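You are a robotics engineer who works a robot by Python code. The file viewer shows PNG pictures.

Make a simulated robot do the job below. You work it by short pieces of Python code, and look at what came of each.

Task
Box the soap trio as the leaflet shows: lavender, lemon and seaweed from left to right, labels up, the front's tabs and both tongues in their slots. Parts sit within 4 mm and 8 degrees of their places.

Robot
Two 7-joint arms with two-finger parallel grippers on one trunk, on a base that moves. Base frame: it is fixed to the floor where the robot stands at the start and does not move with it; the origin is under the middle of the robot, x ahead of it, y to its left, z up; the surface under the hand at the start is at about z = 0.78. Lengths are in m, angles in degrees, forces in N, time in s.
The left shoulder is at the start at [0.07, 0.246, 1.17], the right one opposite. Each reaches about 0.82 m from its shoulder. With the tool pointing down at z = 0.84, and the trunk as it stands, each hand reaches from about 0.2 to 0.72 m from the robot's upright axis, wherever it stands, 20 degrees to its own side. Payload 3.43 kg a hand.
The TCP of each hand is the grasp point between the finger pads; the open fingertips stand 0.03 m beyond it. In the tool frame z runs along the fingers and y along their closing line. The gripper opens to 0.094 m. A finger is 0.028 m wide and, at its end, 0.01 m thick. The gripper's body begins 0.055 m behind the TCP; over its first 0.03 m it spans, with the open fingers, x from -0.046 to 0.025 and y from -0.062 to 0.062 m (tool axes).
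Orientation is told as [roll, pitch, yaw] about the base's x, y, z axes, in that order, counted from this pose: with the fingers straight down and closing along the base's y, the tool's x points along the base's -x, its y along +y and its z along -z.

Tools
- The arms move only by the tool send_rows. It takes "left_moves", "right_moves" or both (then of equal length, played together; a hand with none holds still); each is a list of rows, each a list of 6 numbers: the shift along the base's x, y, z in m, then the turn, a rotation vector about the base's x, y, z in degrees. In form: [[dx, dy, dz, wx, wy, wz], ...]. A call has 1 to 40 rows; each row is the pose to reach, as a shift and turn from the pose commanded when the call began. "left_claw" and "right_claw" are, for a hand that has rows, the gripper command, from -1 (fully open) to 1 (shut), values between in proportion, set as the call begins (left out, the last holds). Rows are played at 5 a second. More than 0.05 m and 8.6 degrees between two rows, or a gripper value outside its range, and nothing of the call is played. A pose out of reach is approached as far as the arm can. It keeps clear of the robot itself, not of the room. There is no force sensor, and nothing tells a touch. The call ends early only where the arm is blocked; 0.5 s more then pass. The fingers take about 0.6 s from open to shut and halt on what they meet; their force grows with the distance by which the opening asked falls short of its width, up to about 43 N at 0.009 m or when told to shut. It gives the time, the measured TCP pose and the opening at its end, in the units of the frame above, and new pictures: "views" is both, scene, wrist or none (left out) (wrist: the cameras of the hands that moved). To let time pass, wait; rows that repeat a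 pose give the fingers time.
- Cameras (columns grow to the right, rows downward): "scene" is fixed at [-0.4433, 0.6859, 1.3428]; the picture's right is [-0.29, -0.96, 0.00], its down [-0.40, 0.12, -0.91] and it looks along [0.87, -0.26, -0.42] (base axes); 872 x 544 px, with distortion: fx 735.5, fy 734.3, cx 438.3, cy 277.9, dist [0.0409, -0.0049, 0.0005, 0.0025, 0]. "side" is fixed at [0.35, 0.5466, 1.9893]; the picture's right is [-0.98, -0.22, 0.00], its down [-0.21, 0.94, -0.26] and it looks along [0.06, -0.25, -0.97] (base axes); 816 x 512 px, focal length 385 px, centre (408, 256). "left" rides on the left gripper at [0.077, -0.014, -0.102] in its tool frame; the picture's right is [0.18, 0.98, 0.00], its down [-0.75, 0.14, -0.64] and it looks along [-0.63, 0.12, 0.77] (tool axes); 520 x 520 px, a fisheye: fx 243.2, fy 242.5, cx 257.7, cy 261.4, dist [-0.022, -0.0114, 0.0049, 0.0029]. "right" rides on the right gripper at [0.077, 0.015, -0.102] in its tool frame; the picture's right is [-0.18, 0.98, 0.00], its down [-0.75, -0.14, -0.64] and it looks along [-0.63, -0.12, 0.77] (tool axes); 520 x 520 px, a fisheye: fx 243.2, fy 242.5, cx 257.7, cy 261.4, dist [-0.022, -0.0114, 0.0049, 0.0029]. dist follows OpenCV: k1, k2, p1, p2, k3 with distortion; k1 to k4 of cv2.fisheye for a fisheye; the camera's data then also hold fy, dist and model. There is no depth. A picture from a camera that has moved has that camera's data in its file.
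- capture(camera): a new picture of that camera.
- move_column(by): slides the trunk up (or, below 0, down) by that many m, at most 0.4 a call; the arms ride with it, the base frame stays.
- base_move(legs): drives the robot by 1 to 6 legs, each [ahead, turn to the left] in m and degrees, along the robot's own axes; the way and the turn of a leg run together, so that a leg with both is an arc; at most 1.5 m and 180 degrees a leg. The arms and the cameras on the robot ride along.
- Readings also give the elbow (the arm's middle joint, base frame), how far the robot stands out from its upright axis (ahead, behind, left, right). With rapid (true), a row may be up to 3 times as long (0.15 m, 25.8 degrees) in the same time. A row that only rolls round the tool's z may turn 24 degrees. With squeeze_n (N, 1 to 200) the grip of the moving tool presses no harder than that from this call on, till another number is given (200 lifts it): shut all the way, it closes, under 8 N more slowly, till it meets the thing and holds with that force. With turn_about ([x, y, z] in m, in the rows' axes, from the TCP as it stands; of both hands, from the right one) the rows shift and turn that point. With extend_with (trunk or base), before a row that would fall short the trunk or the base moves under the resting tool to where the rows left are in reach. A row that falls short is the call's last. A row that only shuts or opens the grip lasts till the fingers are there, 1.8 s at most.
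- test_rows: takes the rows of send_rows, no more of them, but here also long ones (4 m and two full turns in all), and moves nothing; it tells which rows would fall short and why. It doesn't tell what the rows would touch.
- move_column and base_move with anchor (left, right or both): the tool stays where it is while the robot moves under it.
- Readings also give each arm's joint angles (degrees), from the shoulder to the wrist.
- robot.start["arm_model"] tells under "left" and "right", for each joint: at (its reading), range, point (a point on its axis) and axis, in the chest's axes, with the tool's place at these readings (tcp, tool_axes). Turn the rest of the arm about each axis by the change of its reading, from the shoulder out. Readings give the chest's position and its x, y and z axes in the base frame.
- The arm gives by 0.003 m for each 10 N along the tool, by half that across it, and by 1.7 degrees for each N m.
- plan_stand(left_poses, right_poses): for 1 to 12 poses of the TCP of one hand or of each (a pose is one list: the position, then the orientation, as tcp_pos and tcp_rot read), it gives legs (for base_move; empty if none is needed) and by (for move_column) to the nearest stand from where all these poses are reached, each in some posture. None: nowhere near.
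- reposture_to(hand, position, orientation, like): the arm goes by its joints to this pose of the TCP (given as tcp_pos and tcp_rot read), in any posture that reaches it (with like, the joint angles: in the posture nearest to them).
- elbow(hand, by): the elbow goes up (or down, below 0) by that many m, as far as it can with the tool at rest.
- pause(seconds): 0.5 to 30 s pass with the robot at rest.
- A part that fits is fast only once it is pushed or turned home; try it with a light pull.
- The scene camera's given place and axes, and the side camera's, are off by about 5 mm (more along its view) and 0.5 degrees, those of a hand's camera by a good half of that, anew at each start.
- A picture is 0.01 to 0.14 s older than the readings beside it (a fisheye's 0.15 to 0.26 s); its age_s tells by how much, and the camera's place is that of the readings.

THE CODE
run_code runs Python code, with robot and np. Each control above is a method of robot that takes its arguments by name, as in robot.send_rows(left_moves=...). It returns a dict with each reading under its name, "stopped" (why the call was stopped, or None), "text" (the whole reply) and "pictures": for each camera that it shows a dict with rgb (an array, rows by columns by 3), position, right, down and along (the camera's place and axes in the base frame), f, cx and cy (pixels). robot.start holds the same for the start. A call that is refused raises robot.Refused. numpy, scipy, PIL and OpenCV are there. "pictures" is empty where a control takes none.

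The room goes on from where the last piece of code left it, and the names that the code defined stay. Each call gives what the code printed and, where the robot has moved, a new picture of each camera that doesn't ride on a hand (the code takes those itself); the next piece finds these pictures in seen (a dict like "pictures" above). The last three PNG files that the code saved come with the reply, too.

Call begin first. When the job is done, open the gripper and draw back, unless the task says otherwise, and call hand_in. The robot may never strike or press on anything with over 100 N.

Request:
begin()

```text
The code runs in /workdir/runs/start0.
time: 0.0
left_tcp_pos: [0.3923, 0.3083, 1.0609]
left_tcp_rot: [0.1, -0.1, -0.2]
left_width: 0.0942
left_joint angles: [169.4, -15.8, -17.9, 126.3, 39.5, -59.1, -15.3]
left_elbow: [0.1518, 0.1757, 1.4423]
right_tcp_pos: [0.3509, -0.0741, 1.0198]
right_tcp_rot: [-0.1, 0.0, -0.1]
right_width: 0.094
right_joint angles: [129.4, 32.9, 62.0, 127.4, 91.6, 80.8, -121.5]
right_elbow: [0.2769, -0.3824, 1.3204]
trunk travel left (down, up): [-0.75, 0.09]
robot x, y, heading: [-0.0019, -0.004, 0.2]
stands out: [0.445, 0.272, 0.371, 0.454]
chest position: [0.0007, -0.0004, 1.1691]
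chest axes: [[1.0, 0.0, -0.0001], [0.0, 1.0, 0.0], [0.0001, 0.0, 1.0]]
at 0 s; pictures: scene, side
```

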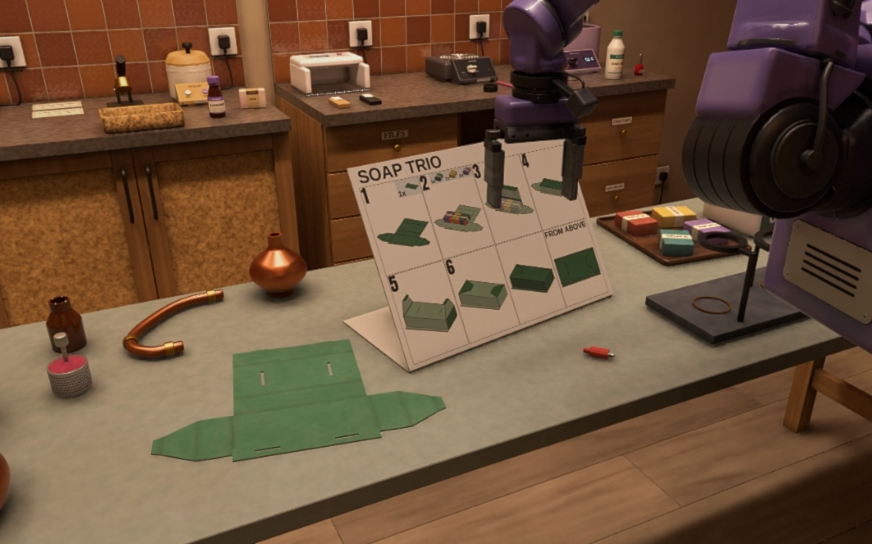

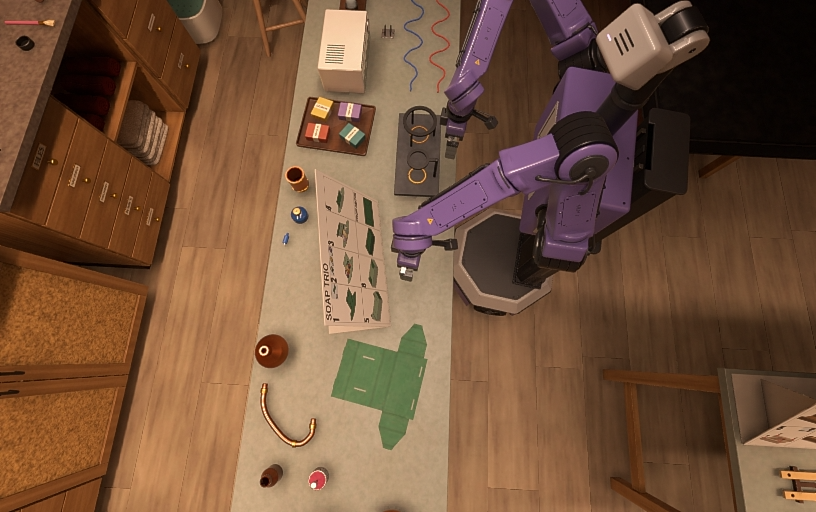

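```python
import numpy as np, cv2, time
from PIL import Image
print(robot.start.keys())
print(robot.start['arm_model'])
print(robot.start['text'])
for k,v in robot.start['pictures'].items():
    print(k,{a:(b if a!='rgb' else b.shape) for a,b in v.items()})
L=robot.capture(camera='left'); R=robot.capture(camera='right')
print(L.keys()); print(L['text'])
for r in (L,R):
  for k,v in r['pictures'].items():
    print(k,{a:(b if a!='rgb' else b.shape) for a,b in v.items()})
def save(img,name,scale=1,box=None):
    if box is not None: img=img[box[1]:box[3],box[0]:box[2]]
    if scale!=1: img=cv2.resize(img,None,fx=scale,fy=scale,interpolation=cv2.INTER_CUBIC)
    Image.fromarray(img).save(name)
save(robot.start['pictures']['scene']['rgb'],'a.png',4,(335,130,625,380))
save(L['pictures']['left']['rgb'],'b.png',2)
save(R['pictures']['right']['rgb'],'c.png',2)
```

```text
dict_keys(['stopped', 'text', 'time', 'left_tcp_pos', 'left_tcp_rot', 'left_width', 'left_joint angles', 'left_elbow', 'right_tcp_pos', 'right_tcp_rot', 'right_width', 'right_joint angles', 'right_elbow', 'trunk travel left (down, up)', 'robot x, y, heading', 'stands out', 'chest position', 'chest axes', 'pictures', 'arm_model'])
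{'left': {'at': [169.39, -15.78, -17.87, 126.26, 39.52, -59.06, -15.31], 'range': [[-66.0, 170.0], [-23.0, 147.0], [-147.0, 147.0], [2.0, 144.0], [-164.0, 164.0], [-164.0, 164.0], [-172.0, 172.0]], 'point': [[0.0699, 0.1771, 0.0001], [0.0699, 0.2463, 0.0001], [0.0852, 0.2227, 0.0822], [0.1493, 0.1763, 0.2712], [0.2411, 0.2177, 0.2243], [0.3916, 0.3084, 0.08], [0.3917, 0.3085, 0.025]], 'axis': [[0.0, -1.0, 0.0], [-0.9829, 0.0, 0.1839], [-0.177, 0.272, -0.9459], [-0.254, 0.9159, 0.3109], [-0.662, -0.399, 0.6345], [0.2271, -0.8359, 0.4996], [-0.0011, -0.001, 1.0]], 'slides': [False, False, False, False, False, False, False], 'tcp': [0.3919, 0.3086, -0.11], 'tool_axes': [[-1.0, 0.001, -0.0011], [0.001, 1.0, 0.001], [0.0011, 0.001, -1.0]]}, 'right': {'at': [129.38, 32.91, 61.97, 127.4, 91.57, 80.78, -121.5], 'range': [[-66.0, 170.0], [-23.0, 147.0], [-147.0, 147.0], [2.0, 144.0], [-164.0, 164.0], [-164.0, 164.0], [-172.0, 172.0]], 'point': [[0.0699, -0.1771, 0.0001], [0.0699, -0.2463, 0.0001], [0.1262, -0.2935, 0.0463], [0.2776, -0.3816, 0.1526], [0.3196, -0.2828, 0.1244], [0.3508, -0.0738, 0.0402], [0.3509, -0.0738, -0.0148]], 'axis': [[0.0, -1.0, 0.0], [0.6346, 0.0, -0.7729], [0.6488, -0.5434, 0.5327], [-0.3627, 0.3946, 0.8442], [0.1374, 0.9187, -0.3703], [-0.7377, 0.4529, -0.5006], [0.0005, -0.0001, -1.0]], 'slides': [False, False, False, False, False, False, False], 'tcp': [0.3509, -0.0738, -0.1498], 'tool_axes': [[-1.0, 0.0009, -0.0005], [0.0009, 1.0, -0.0001], [0.0005, -0.0001, -1.0]]}}
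time: 0.0
left_tcp_pos: [0.3923, 0.3083, 1.0609]
left_tcp_rot: [0.1, -0.1, -0.2]
left_width: 0.0942
left_joint angles: [169.4, -15.8, -17.9, 126.3, 39.5, -59.1, -15.3]
left_elbow: [0.1518, 0.1757, 1.4423]
right_tcp_pos: [0.3509, -0.0741, 1.0198]
right_tcp_rot: [-0.1, 0.0, -0.1]
right_width: 0.094
right_joint angles: [129.4, 32.9, 62.0, 127.4, 91.6, 80.8, -121.5]
right_elbow: [0.2769, -0.3824, 1.3204]
trunk travel left (down, up): [-0.75, 0.09]
robot x, y, heading: [-0.0019, -0.004, 0.2]
stands out: [0.445, 0.272, 0.371, 0.454]
chest position: [0.0007, -0.0004, 1.1691]
chest axes: [[1.0, 0.0, -0.0001], [0.0, 1.0, 0.0], [0.0001, 0.0, 1.0]]
scene {'position': array([-0.4433,  0.6859,  1.3428]), 'right': array([-0.2888, -0.9574,  0.    ]), 'down': array([-0.3998,  0.1206, -0.9087]), 'along': array([ 0.87  , -0.2624, -0.4175]), 'f': 735.5, 'cx': 438.3, 'cy': 277.9, 'fy': 734.3, 'dist': array([ 0.0409, -0.0049,  0.0005,  0.0025,  0.    ]), 'model': 'radial', 'age_s': 0.095, 'rgb': (544, 872, 3)}
right {'position': array([ 0.273 , -0.0594,  1.1217]), 'right': array([ 0.1838,  0.9829, -0.0017]), 'down': array([ 0.7529, -0.1397,  0.6432]), 'along': array([ 0.6319, -0.1196, -0.7657]), 'f': 243.2, 'cx': 257.7, 'cy': 261.4, 'fy': 242.5, 'dist': array([-0.022 , -0.0114,  0.0049,  0.0029]), 'model': 'fisheye', 'age_s': 0.19, 'rgb': (520, 520, 3)}
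left {'position': array([0.3149, 0.2939, 1.1601]), 'right': array([-0.1831,  0.9831,  0.0022]), 'down': array([0.754 , 0.1389, 0.642 ]), 'along': array([ 0.6309,  0.1193, -0.7667]), 'f': 243.2, 'cx': 257.7, 'cy': 261.4, 'fy': 242.5, 'dist': array([-0.022 , -0.0114,  0.0049,  0.0029]), 'model': 'fisheye', 'age_s': 0.213, 'rgb': (520, 520, 3)}
side {'position': array([0.35  , 0.5466, 1.9893]), 'right': array([-0.9756, -0.2194,  0.    ]), 'down': array([-0.212 ,  0.9427, -0.2576]), 'along': array([ 0.0565, -0.2513, -0.9662]), 'f': 385.0, 'cx': 408.0, 'cy': 256.0, 'age_s': 0.085, 'rgb': (512, 816, 3)}
dict_keys(['stopped', 'text', 'taken', 'pictures'])
taken
left {'position': array([0.3149, 0.2939, 1.1601]), 'right': array([-0.1831,  0.9831,  0.0022]), 'down': array([0.754 , 0.1389, 0.642 ]), 'along': array([ 0.6309,  0.1193, -0.7667]), 'f': 243.2, 'cx': 257.7, 'cy': 261.4, 'fy': 242.5, 'dist': array([-0.022 , -0.0114,  0.0049,  0.0029]), 'model': 'fisheye', 'age_s': 0.213, 'rgb': (520, 520, 3)}
right {'position': array([ 0.273 , -0.0594,  1.1217]), 'right': array([ 0.1838,  0.9829, -0.0017]), 'down': array([ 0.7529, -0.1397,  0.6432]), 'along': array([ 0.6319, -0.1196, -0.7657]), 'f': 243.2, 'cx': 257.7, 'cy': 261.4, 'fy': 242.5, 'dist': array([-0.022 , -0.0114,  0.0049,  0.0029]), 'model': 'fisheye', 'age_s': 0.19, 'rgb': (520, 520, 3)}
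at 0 s; pictures: a.png, b.png, c.png
```

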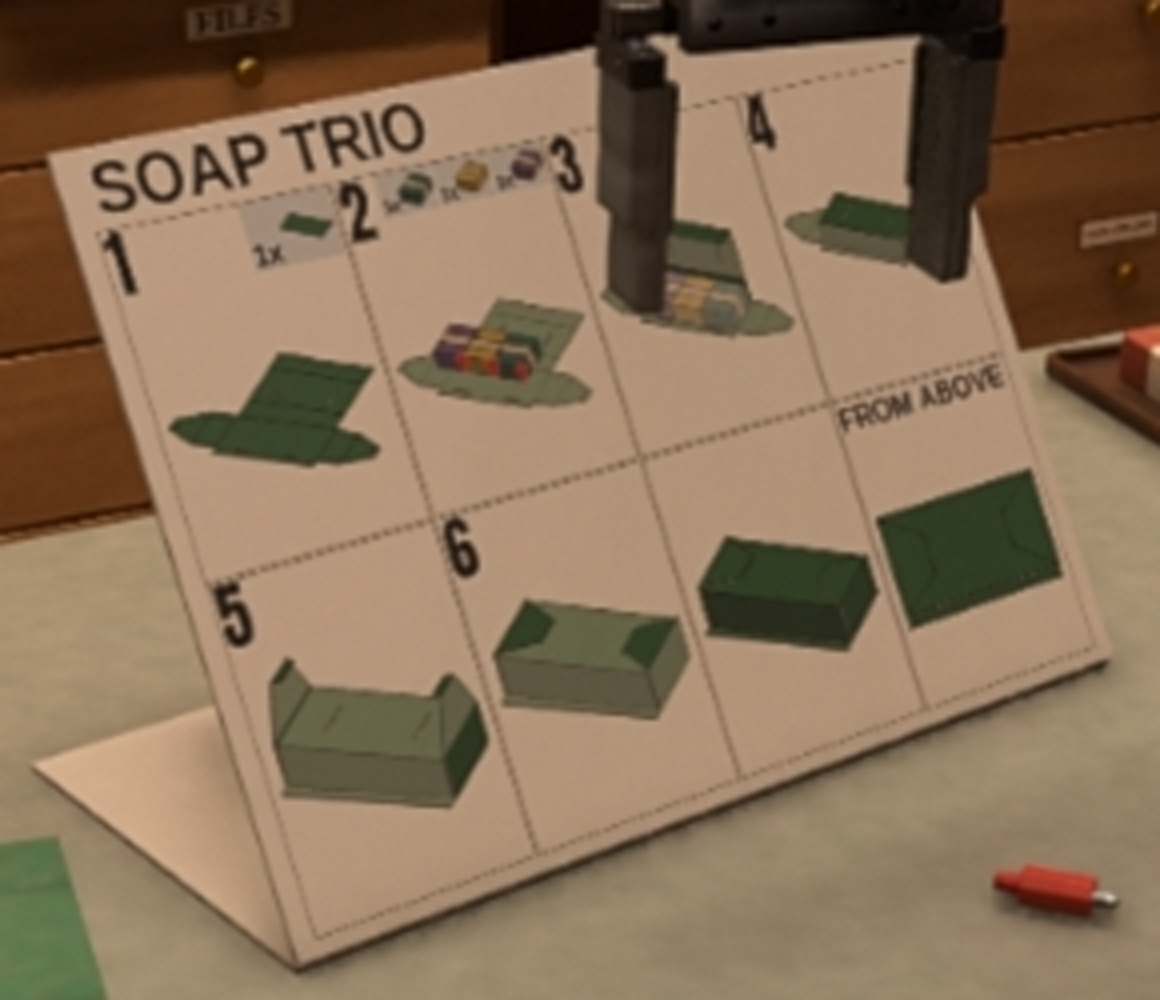

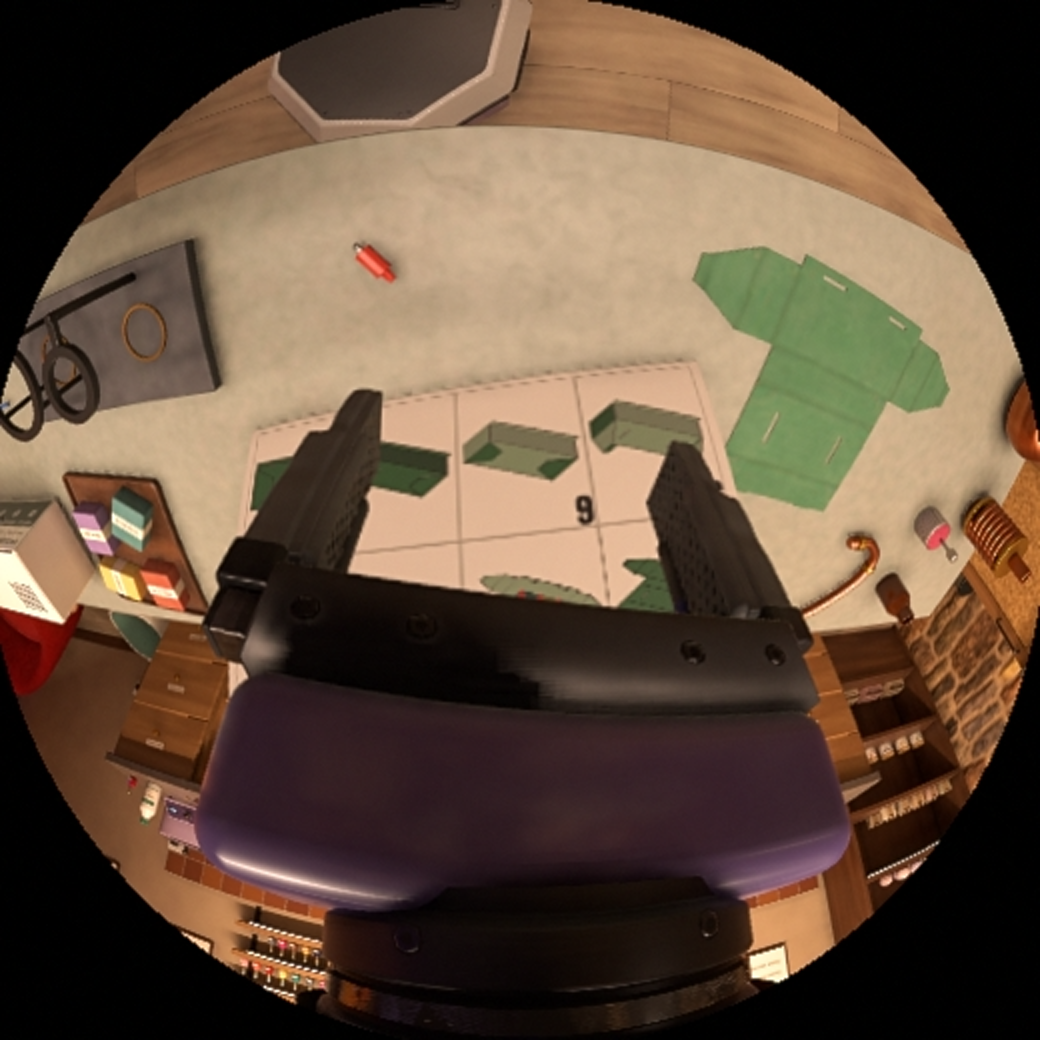

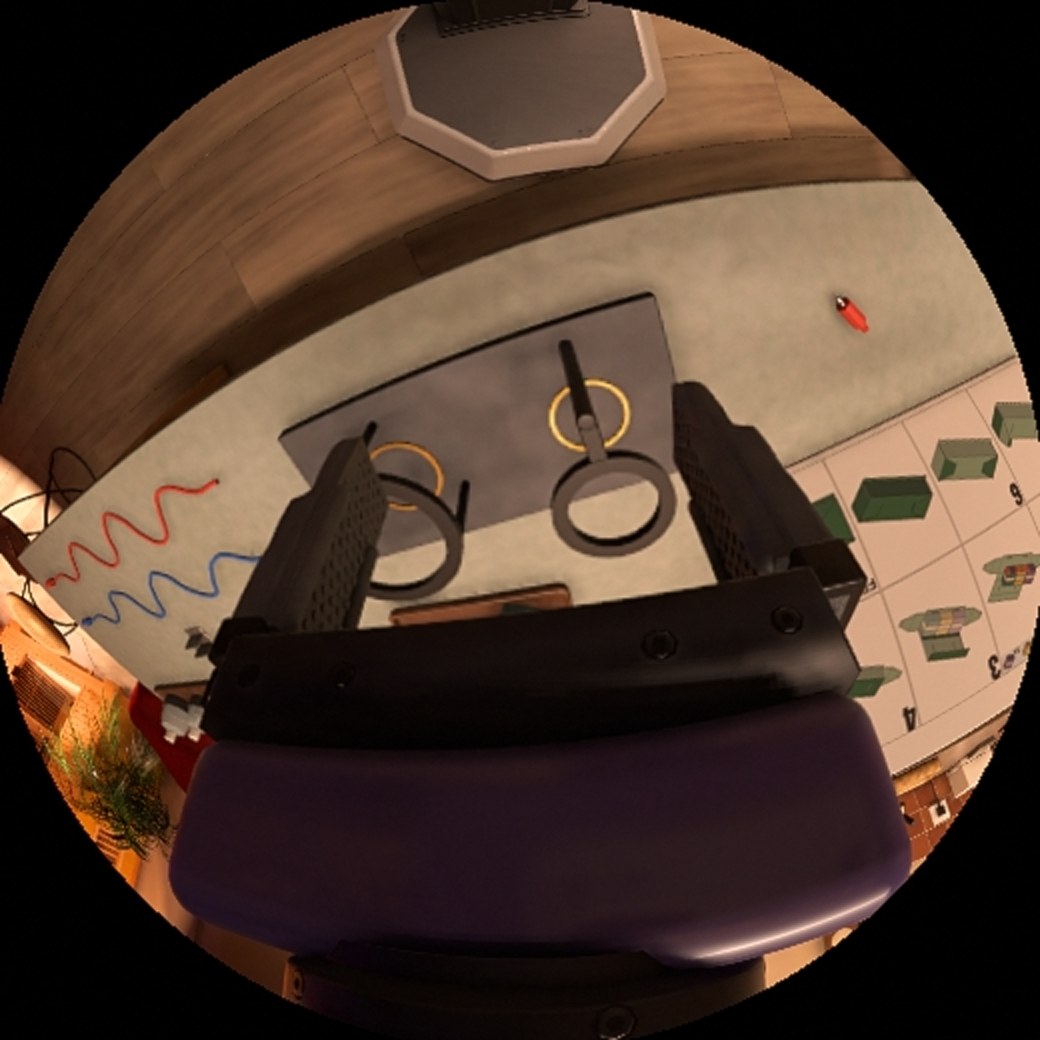

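```python
from scipy.spatial.transform import Rotation as Rot
from PIL import ImageDraw
def camR(c): 
    M=np.array([c['right'],c['down'],c['along']],float)
    u,s,vt=np.linalg.svd(M); return u@vt
def proj(c,P):
    P=np.asarray(P,float); sh=P.shape[:-1]; P=P.reshape(-1,3)
    Q=(P-np.array(c['position']))@camR(c).T
    fx=c['f']; fy=c.get('fy',fx); m=c.get('model')
    if m=='fisheye':
        r=np.hypot(Q[:,0],Q[:,1]); th=np.arctan2(r,Q[:,2]); k=c['dist']
        td=th*(1+k[0]*th**2+k[1]*th**4+k[2]*th**6+k[3]*th**8)
        td=np.where(th>1.3,10,td)
        x=Q[:,0]/np.maximum(r,1e-9)*td; y=Q[:,1]/np.maximum(r,1e-9)*td
    else:
        x=Q[:,0]/Q[:,2]; y=Q[:,1]/Q[:,2]
        if m=='radial':
            k1,k2,p1,p2,k3=c['dist']; r2=x*x+y*y; d=1+k1*r2+k2*r2**2+k3*r2**3
            x,y=x*d+2*p1*x*y+p2*(r2+2*x*x), y*d+p1*(r2+2*y*y)+2*p2*x*y
    return np.stack([fx*x+c['cx'],fy*y+c['cy']],-1).reshape(*sh,2)
def ray(c,uv):
    fx=c['f']; fy=c.get('fy',fx); m=c.get('model')
    x=(uv[0]-c['cx'])/fx; y=(uv[1]-c['cy'])/fy
    if m=='fisheye':
        td=np.hypot(x,y); th=td; k=c['dist']
        for _ in range(30): th=td/(1+k[0]*th**2+k[1]*th**4+k[2]*th**6+k[3]*th**8)
        d=np.array([x/max(td,1e-9)*np.sin(th),y/max(td,1e-9)*np.sin(th),np.cos(th)])
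    elif m=='radial':
        p=cv2.undistortPoints(np.array([[uv]],float),np.array([[fx,0,c['cx']],[0,fy,c['cy']],[0,0,1]]),np.array(c['dist']))[0,0]
        d=np.array([p[0],p[1],1])
    else: d=np.array([x,y,1])
    d=camR(c).T@d; return d/np.linalg.norm(d)
def onz(c,uv,z):
    d=ray(c,uv); p=np.array(c['position']); return p+d*(z-p[2])/d[2]
def tri(obs):
    A=np.zeros((3,3)); b=np.zeros(3)
    for c,uv in obs:
        d=ray(c,uv); M=np.eye(3)-np.outer(d,d); A+=M; b+=M@np.array(c['position'])
    p=np.linalg.solve(A,b)
    return p,[np.round(proj(c,p)-np.array(uv),1) for c,uv in obs]
def warp(c,P):
    uv=proj(c,P).astype(np.float32)
    return cv2.remap(c['rgb'],uv[...,0],uv[...,1],cv2.INTER_CUBIC)
def ortho(c,x0,x1,y0,y1,z,res=0.0005,grid=0.05,name=None):
    xs=np.arange(x1,x0,-res); ys=np.arange(y1,y0,-res)
    X,Y=np.meshgrid(xs,ys,indexing='ij')
    img=warp(c,np.stack([X,Y,np.full_like(X,z)],-1))
    im=Image.fromarray(img); d=ImageDraw.Draw(im,'RGBA')
    if grid:
        for gx in np.arange(np.ceil(x0/grid)*grid,x1,grid):
            v=(x1-gx)/res; d.line([(0,v),(im.width,v)],fill=(255,255,255,70)); d.text((2,v),'%.3f'%gx,fill=(255,255,0,255))
        for gy in np.arange(np.ceil(y0/grid)*grid,y1,grid):
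            u=(y1-gy)/res; d.line([(u,0),(u,im.height)],fill=(255,255,255,70)); d.text((u+2,2),'%.3f'%gy,fill=(255,255,0,255))
    if name: im.save(name)
    return np.array(im)
def look(c,target,fov=40,size=900,up=(0,0,1),name=None):
    p=np.array(c['position']); a=np.array(target)-p; a/=np.linalg.norm(a)
    r=np.cross(a,up); r/=np.linalg.norm(r); dn=np.cross(a,r)
    f=size/2/np.tan(np.radians(fov/2))
    u,v=np.meshgrid(np.arange(size)-size/2,np.arange(size)-size/2)
    P=p+a+u[...,None]/f*r+v[...,None]/f*dn
    img=warp(c,P)
    vc=dict(position=p,right=r,down=dn,along=a,f=f,cx=size/2,cy=size/2,rgb=img)
    if name: Image.fromarray(img).save(name)
    return vc
S0=robot.start['pictures']
ortho(S0['side'],0.1,1.0,-0.6,1.2,0.78,res=0.0013,grid=0.1,name='a.png')
ortho(S0['scene'],0.2,0.8,0.35,1.0,0.78,res=0.0006,name='b.png')
ortho(S0['left'],0.2,0.8,0.35,1.0,0.78,res=0.0006,name='c.png')
```

```text
at 0 s; pictures: a.png, b.png, c.png
```

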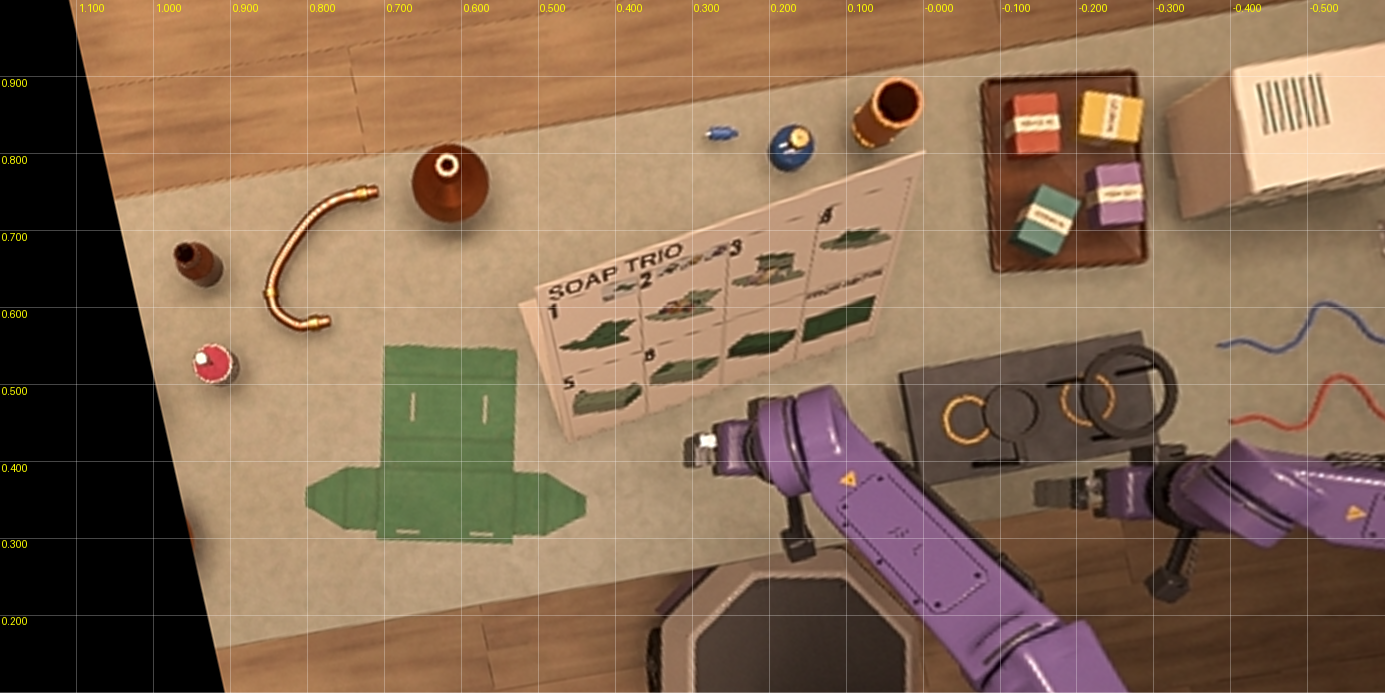

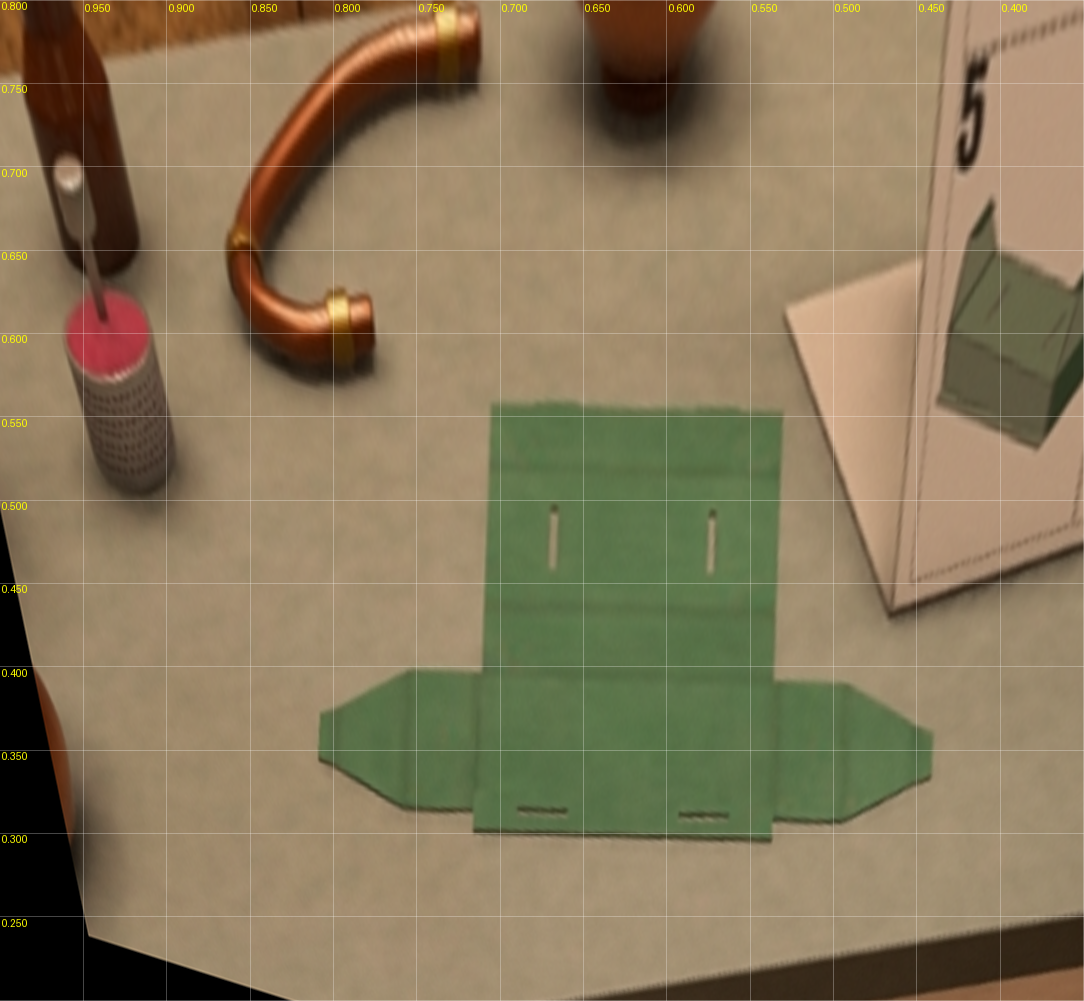

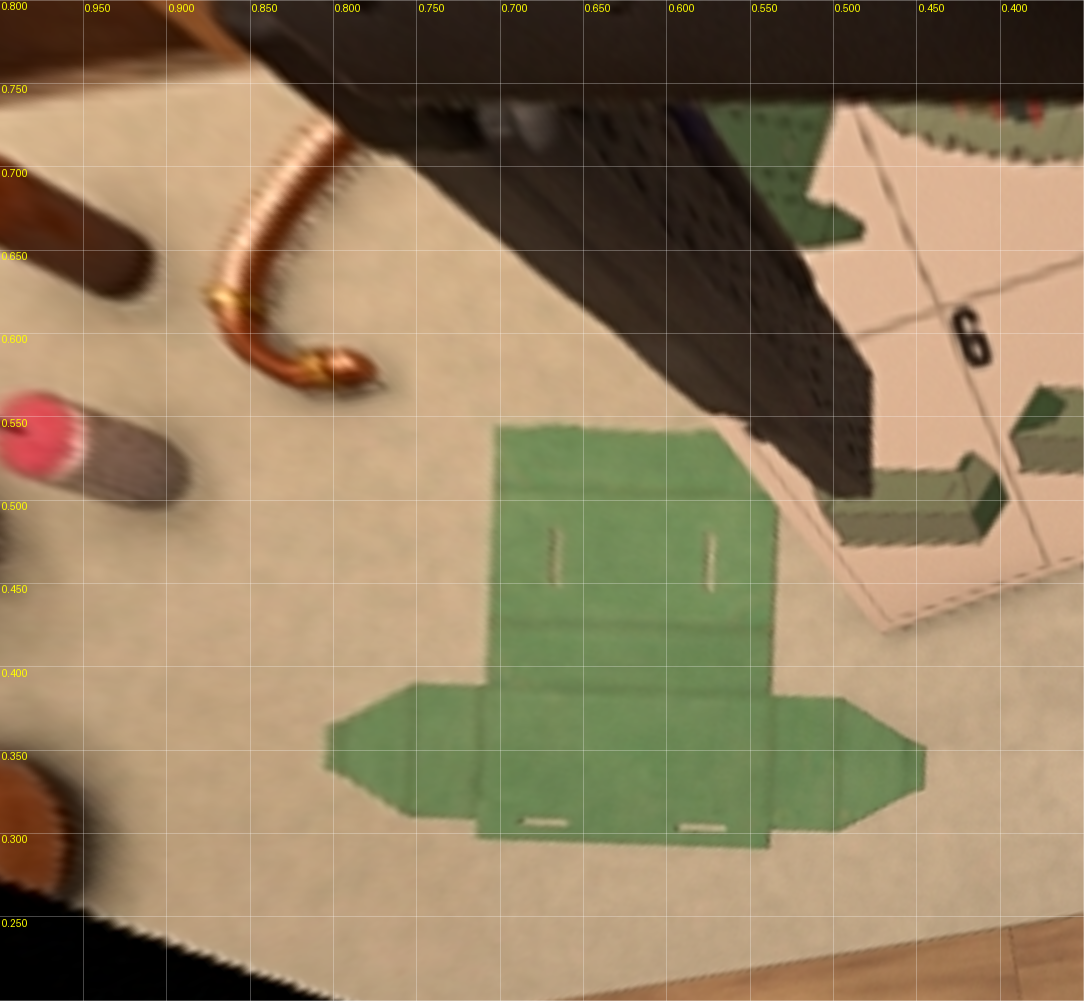

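```python
sc=S0['scene']; sd=S0['side']
cor={'TL':((347.5,169),(325.5,325)),'BL':((409.5,371.5),(390,327)),'BR':((612,296),(375,203))}
for k,(a,b) in cor.items(): print(k,tri([(sc,a),(sd,b)]))
R0=np.diag([-1.,1,-1])
def rpy2R(r): return Rot.from_euler('xyz',r,degrees=True).as_matrix()@R0
def R2rpy(Rm): return Rot.from_matrix(Rm@R0.T).as_euler('xyz',degrees=True)
ST=dict(robot.start)
CMD={h:(np.array(ST[h+'_tcp_pos']),rpy2R(ST[h+'_tcp_rot'])) for h in ('left','right')}
def meas(h): return np.array(ST[h+'_tcp_pos']),rpy2R(ST[h+'_tcp_rot'])
def upd(r,sync=()):
    for k,v in r.items():
        if k!='pictures': ST[k]=v
    for h in sync: CMD[h]=meas(h)
    return r
def show():
    for h in ('left','right'):
        print(h,np.round(ST[h+'_tcp_pos'],4),ST[h+'_tcp_rot'],'w',ST[h+'_width'],'j',ST[h+'_joint angles'],'elb',ST[h+'_elbow'],'err mm',np.round((meas(h)[0]-CMD[h][0])*1000,1))
    print('t',ST['time'],'base',ST['robot x, y, heading'],'chest',ST['chest position'],'stopped',ST['stopped'])
def interp(p0,Ra,p1,Rb,step,ang,n=None):
    rv=Rot.from_matrix(Rb@Ra.T).as_rotvec()
    if n is None: n=max(1,int(np.ceil(max(np.linalg.norm(p1-p0)/step,np.degrees(np.linalg.norm(rv))/ang))))
    return [(p0+(p1-p0)*t,Rot.from_rotvec(rv*t).as_matrix()@Ra) for t in np.arange(1,n+1)/n]
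def toR(o): 
    o=np.asarray(o,float); return o if o.shape==(3,3) else rpy2R(o)
def path(h,wps,step=0.03,ang=6):
    p,Rm=CMD[h]; out=[]
    for w in wps:
        p1=np.array(w[0],float) if w[0] is not None else p; R1=toR(w[1]) if w[1] is not None else Rm
        out+=interp(p,Rm,p1,R1,step,ang); p,Rm=p1,R1
    return out
def rows(h,poses):
    p,Rm=CMD[h]
    return [list(map(float,np.r_[q-p,np.degrees(Rot.from_matrix(Q@Rm.T).as_rotvec())])) for q,Q in poses]
def play(left=None,right=None,lc=None,rc=None,**kw):
    P={h:v for h,v in (('left',left),('right',right)) if v is not None}
    n=max(len(v) for v in P.values())
    for h in P: P[h]=list(P[h])+[P[h][-1]]*(n-len(P[h]))
    for i in range(0,n,40):
        a=dict(kw)
        for h in P: a[h+'_moves']=rows(h,P[h][i:i+40])
        if lc is not None: a['left_claw']=float(lc)
        if rc is not None: a['right_claw']=float(rc)
        r=upd(robot.send_rows(**a))
        for h in P: CMD[h]=P[h][i:i+40][-1]
        if r['stopped']:
            print('STOPPED',r['stopped']); print(r['text'][:600])
            for h in P: CMD[h]=meas(h)
            raise RuntimeError('stopped')
    return r
def go(h,*wps,claw=None,step=0.03,ang=6,**kw):
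    ps=path(h,wps,step,ang)
    return play(**{h:ps,h[0]+'c':claw},**kw)
def test(h,*wps):
    ps=path(h,wps,0.1,20)
    if len(ps)>40: ps=ps[:40]
    r=robot.test_rows(**{h+'_moves':rows(h,ps)}); return r['text']
def cap(n): return robot.capture(camera=n)['pictures'][n]
def w2c(w): return 1-2*w/0.094
print(test('left',([0.40,0.33,1.0],[0,-25,15])))
```

```text
TL (array([0.56186061, 0.51536735, 1.04804413]), [array([ 1.2, -0. ]), array([-0.3,  0.6])])
BL (array([0.42486569, 0.46679479, 0.78524063]), [array([ 0., -0.]), array([-0.,  0.])])
BR (array([0.56833931, 0.07193751, 0.78090689]), [array([-2.6,  0.5]), array([ 0.7, -1.1])])
every row is in reach
at 0 s; pictures: scene, side
```

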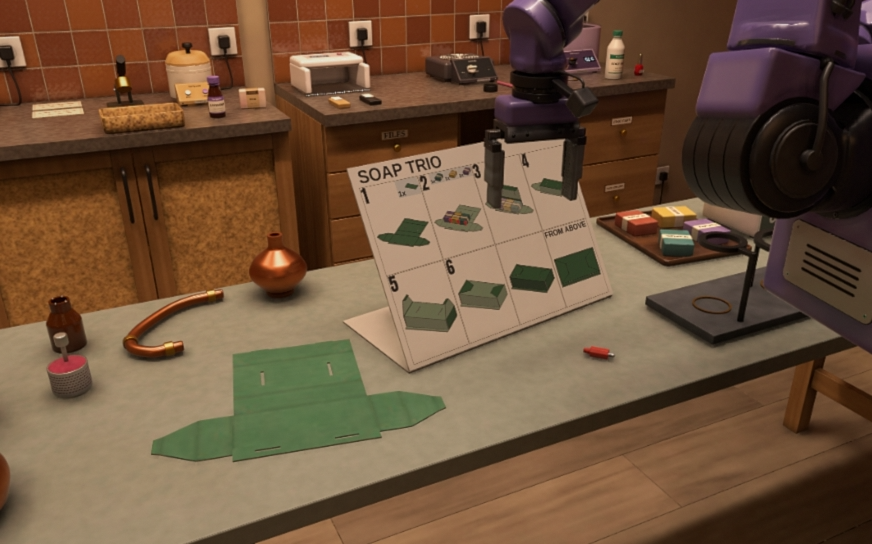

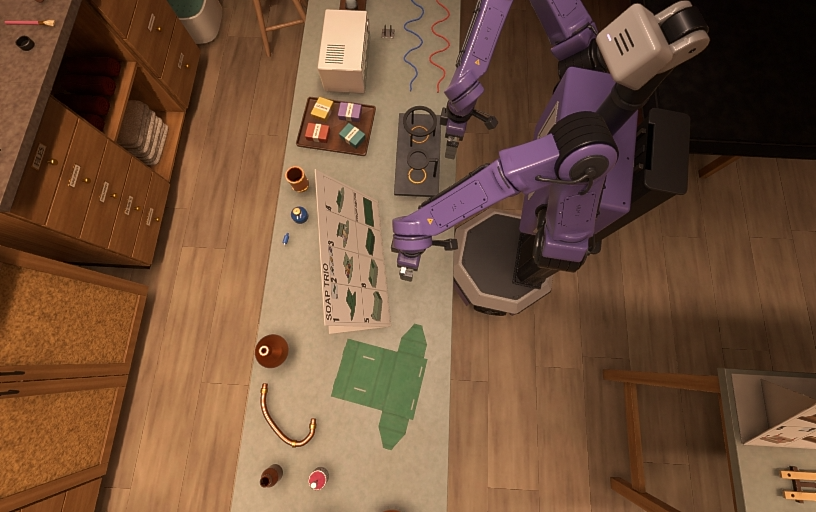

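```python
BL=np.array([0.425,0.467,0.783]); eu=np.array([0.342,-0.94,0]); ev=np.array([0.457,0.166,0.874]); en=np.cross(eu,ev); print(en)
def lp(u,v,n=0): return BL+u*eu+v*ev+n*en
tp=lp(0.16,0.24,0.085); print(tp)
print(test('left',(tp,[0,-55,20])))
```

```text
[-0.82156  -0.298908  0.486352]
[0.5195674  0.33103282 1.03409992]
every row is in reach
at 0 s; pictures: scene, side
```

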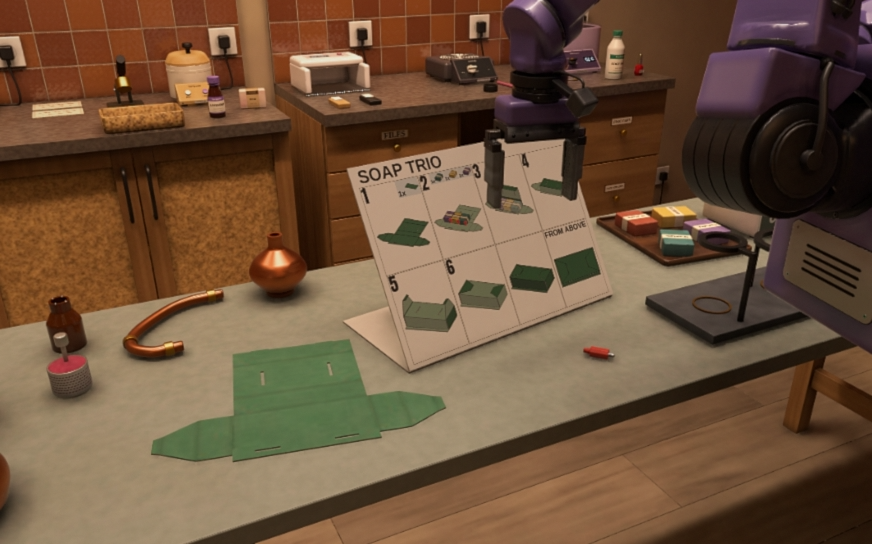

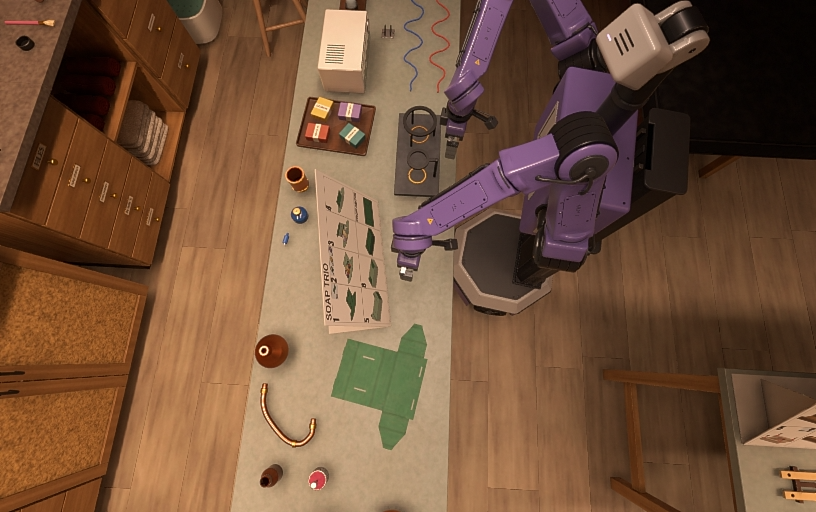

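```python
go('left',(tp,[0,-55,20])); show()
def leaf(c,u0,u1,v0,v1,res,name):
    U,V=np.meshgrid(np.arange(u0,u1,res),np.arange(v1,v0,-res))
    img=warp(c,BL+U[...,None]*eu+V[...,None]*ev); Image.fromarray(img).save(name)
c=cap('left'); LF1=c
leaf(c,-0.01,0.43,-0.01,0.31,0.0004,'a.png')
leaf(c,0.10,0.22,0.15,0.28,0.00013,'b.png')
```

```text
left [0.5201 0.3299 1.0329] [-0.4, -54.8, 20.1] w 0.0942 j [160.1, 15.8, -1.7, 133.0, 22.0, 41.4, -42.7] elb [0.1953, 0.3234, 1.4226] err mm [ 0.5 -1.1 -1.2]
right [ 0.3511 -0.0739  1.0196] [-0.1, 0.0, -0.1] w 0.094 j [129.3, 32.9, 61.9, 127.4, 91.5, 80.7, -121.5] elb [0.2768, -0.3818, 1.3214] err mm [ 0.2  0.2 -0.2]
t 2.6 base [-0.0019, -0.004, 0.2] chest [0.0009, -0.0003, 1.1693] stopped None
at 3 s; pictures: scene, side, a.png, b.png
```

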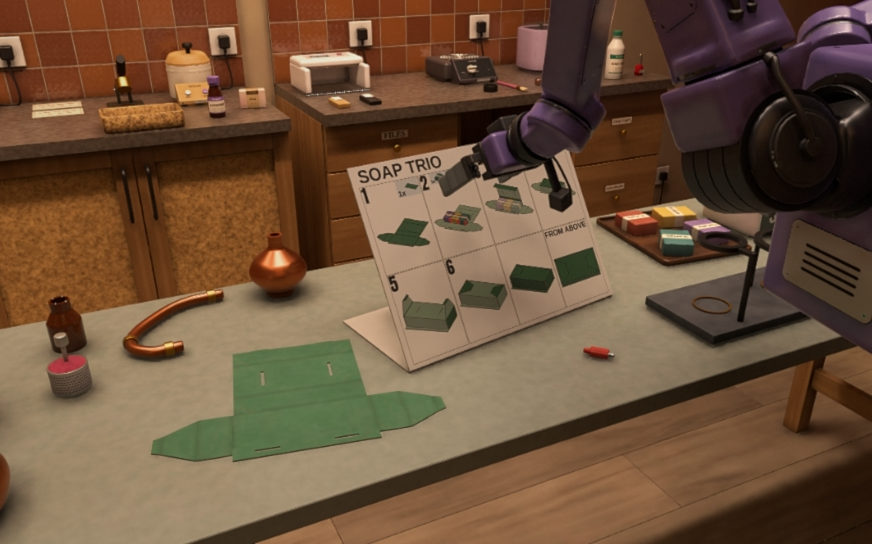

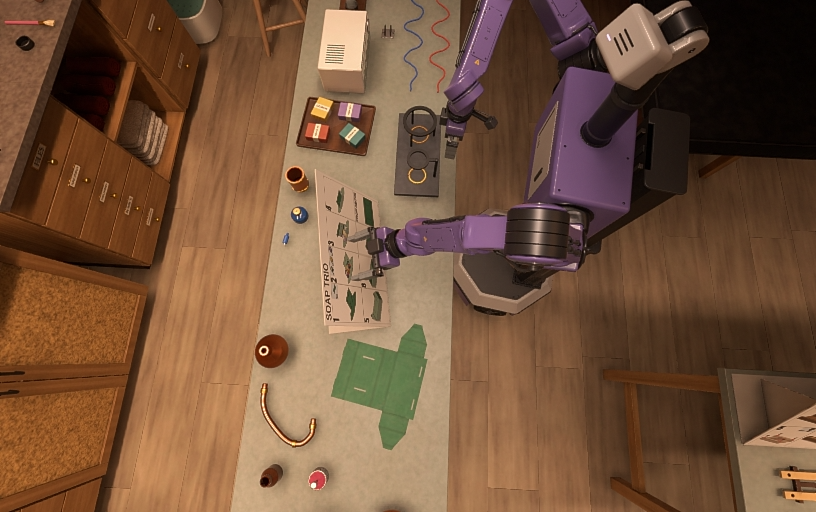

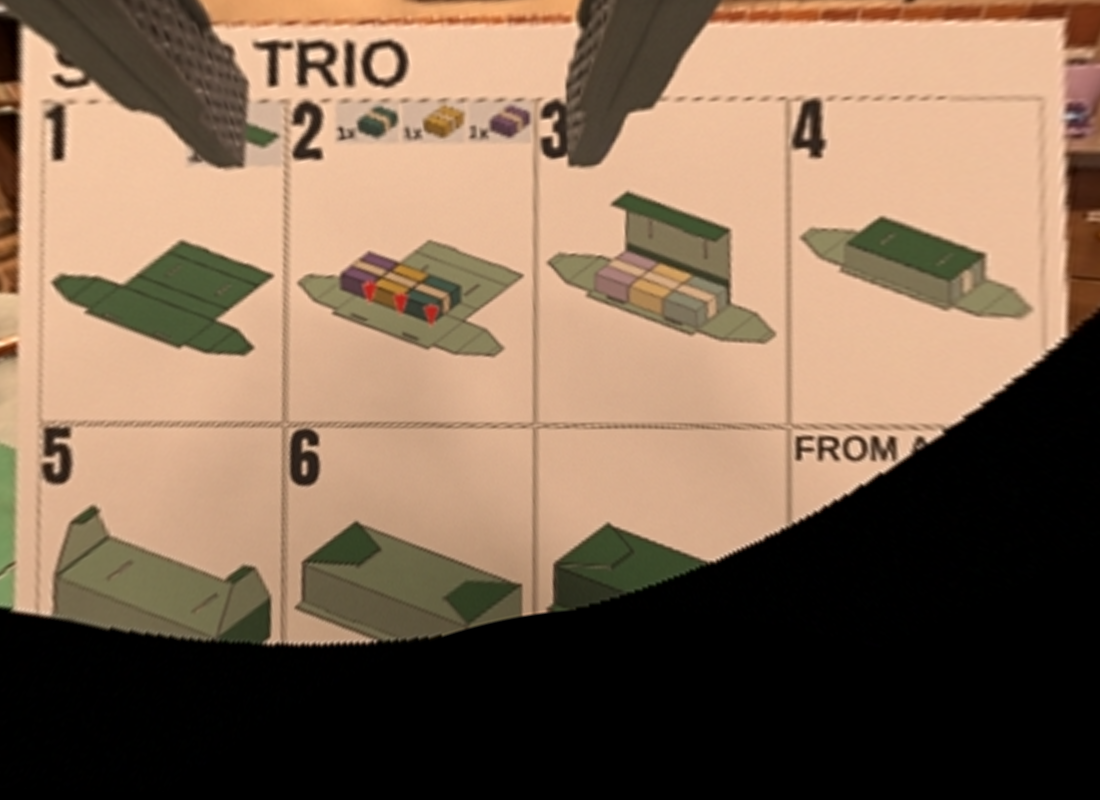

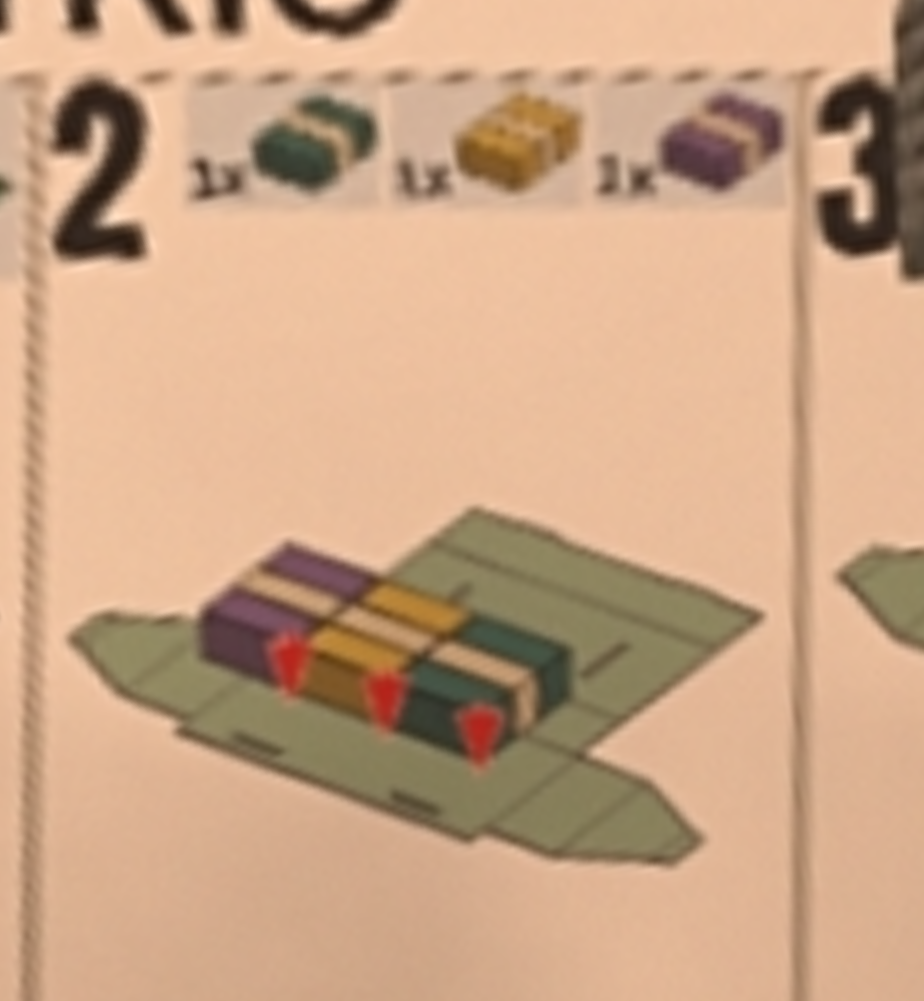

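```python
go('left',(lp(0.30,0.25,0.075),[0,-55,20]))
c=cap('left'); LF2=c
leaf(c,0.20,0.42,0.16,0.25,0.00016,'a.png')
go('left',(lp(0.30,0.14,0.085),[0,-50,20]))
c=cap('left'); LF3=c
leaf(c,0.20,0.42,0.02,0.15,0.00016,'b.png')
go('left',(lp(0.11,0.14,0.085),[0,-50,20]))
c=cap('left'); LF4=c
leaf(c,0.0,0.22,0.02,0.15,0.00016,'c.png'); show()
```

```text
left [0.4551 0.3615 0.9461] [-0.6, -49.8, 20.2] w 0.0942 j [149.9, 18.6, -10.8, 139.1, -2.9, 50.7, -27.9] elb [0.2332, 0.3447, 1.3916] err mm [-1.7  0.1 -0.6]
right [ 0.351  -0.0731  1.0196] [-0.1, 0.0, -0.1] w 0.094 j [129.4, 32.9, 62.0, 127.4, 91.6, 80.8, -121.5] elb [0.2804, -0.3807, 1.3233] err mm [ 0.1  1.  -0.2]
t 7.4 base [-0.0019, -0.004, 0.2] chest [0.0007, 0.0016, 1.1705] stopped None
at 7 s; pictures: scene, side, a.png, b.png, c.png
```

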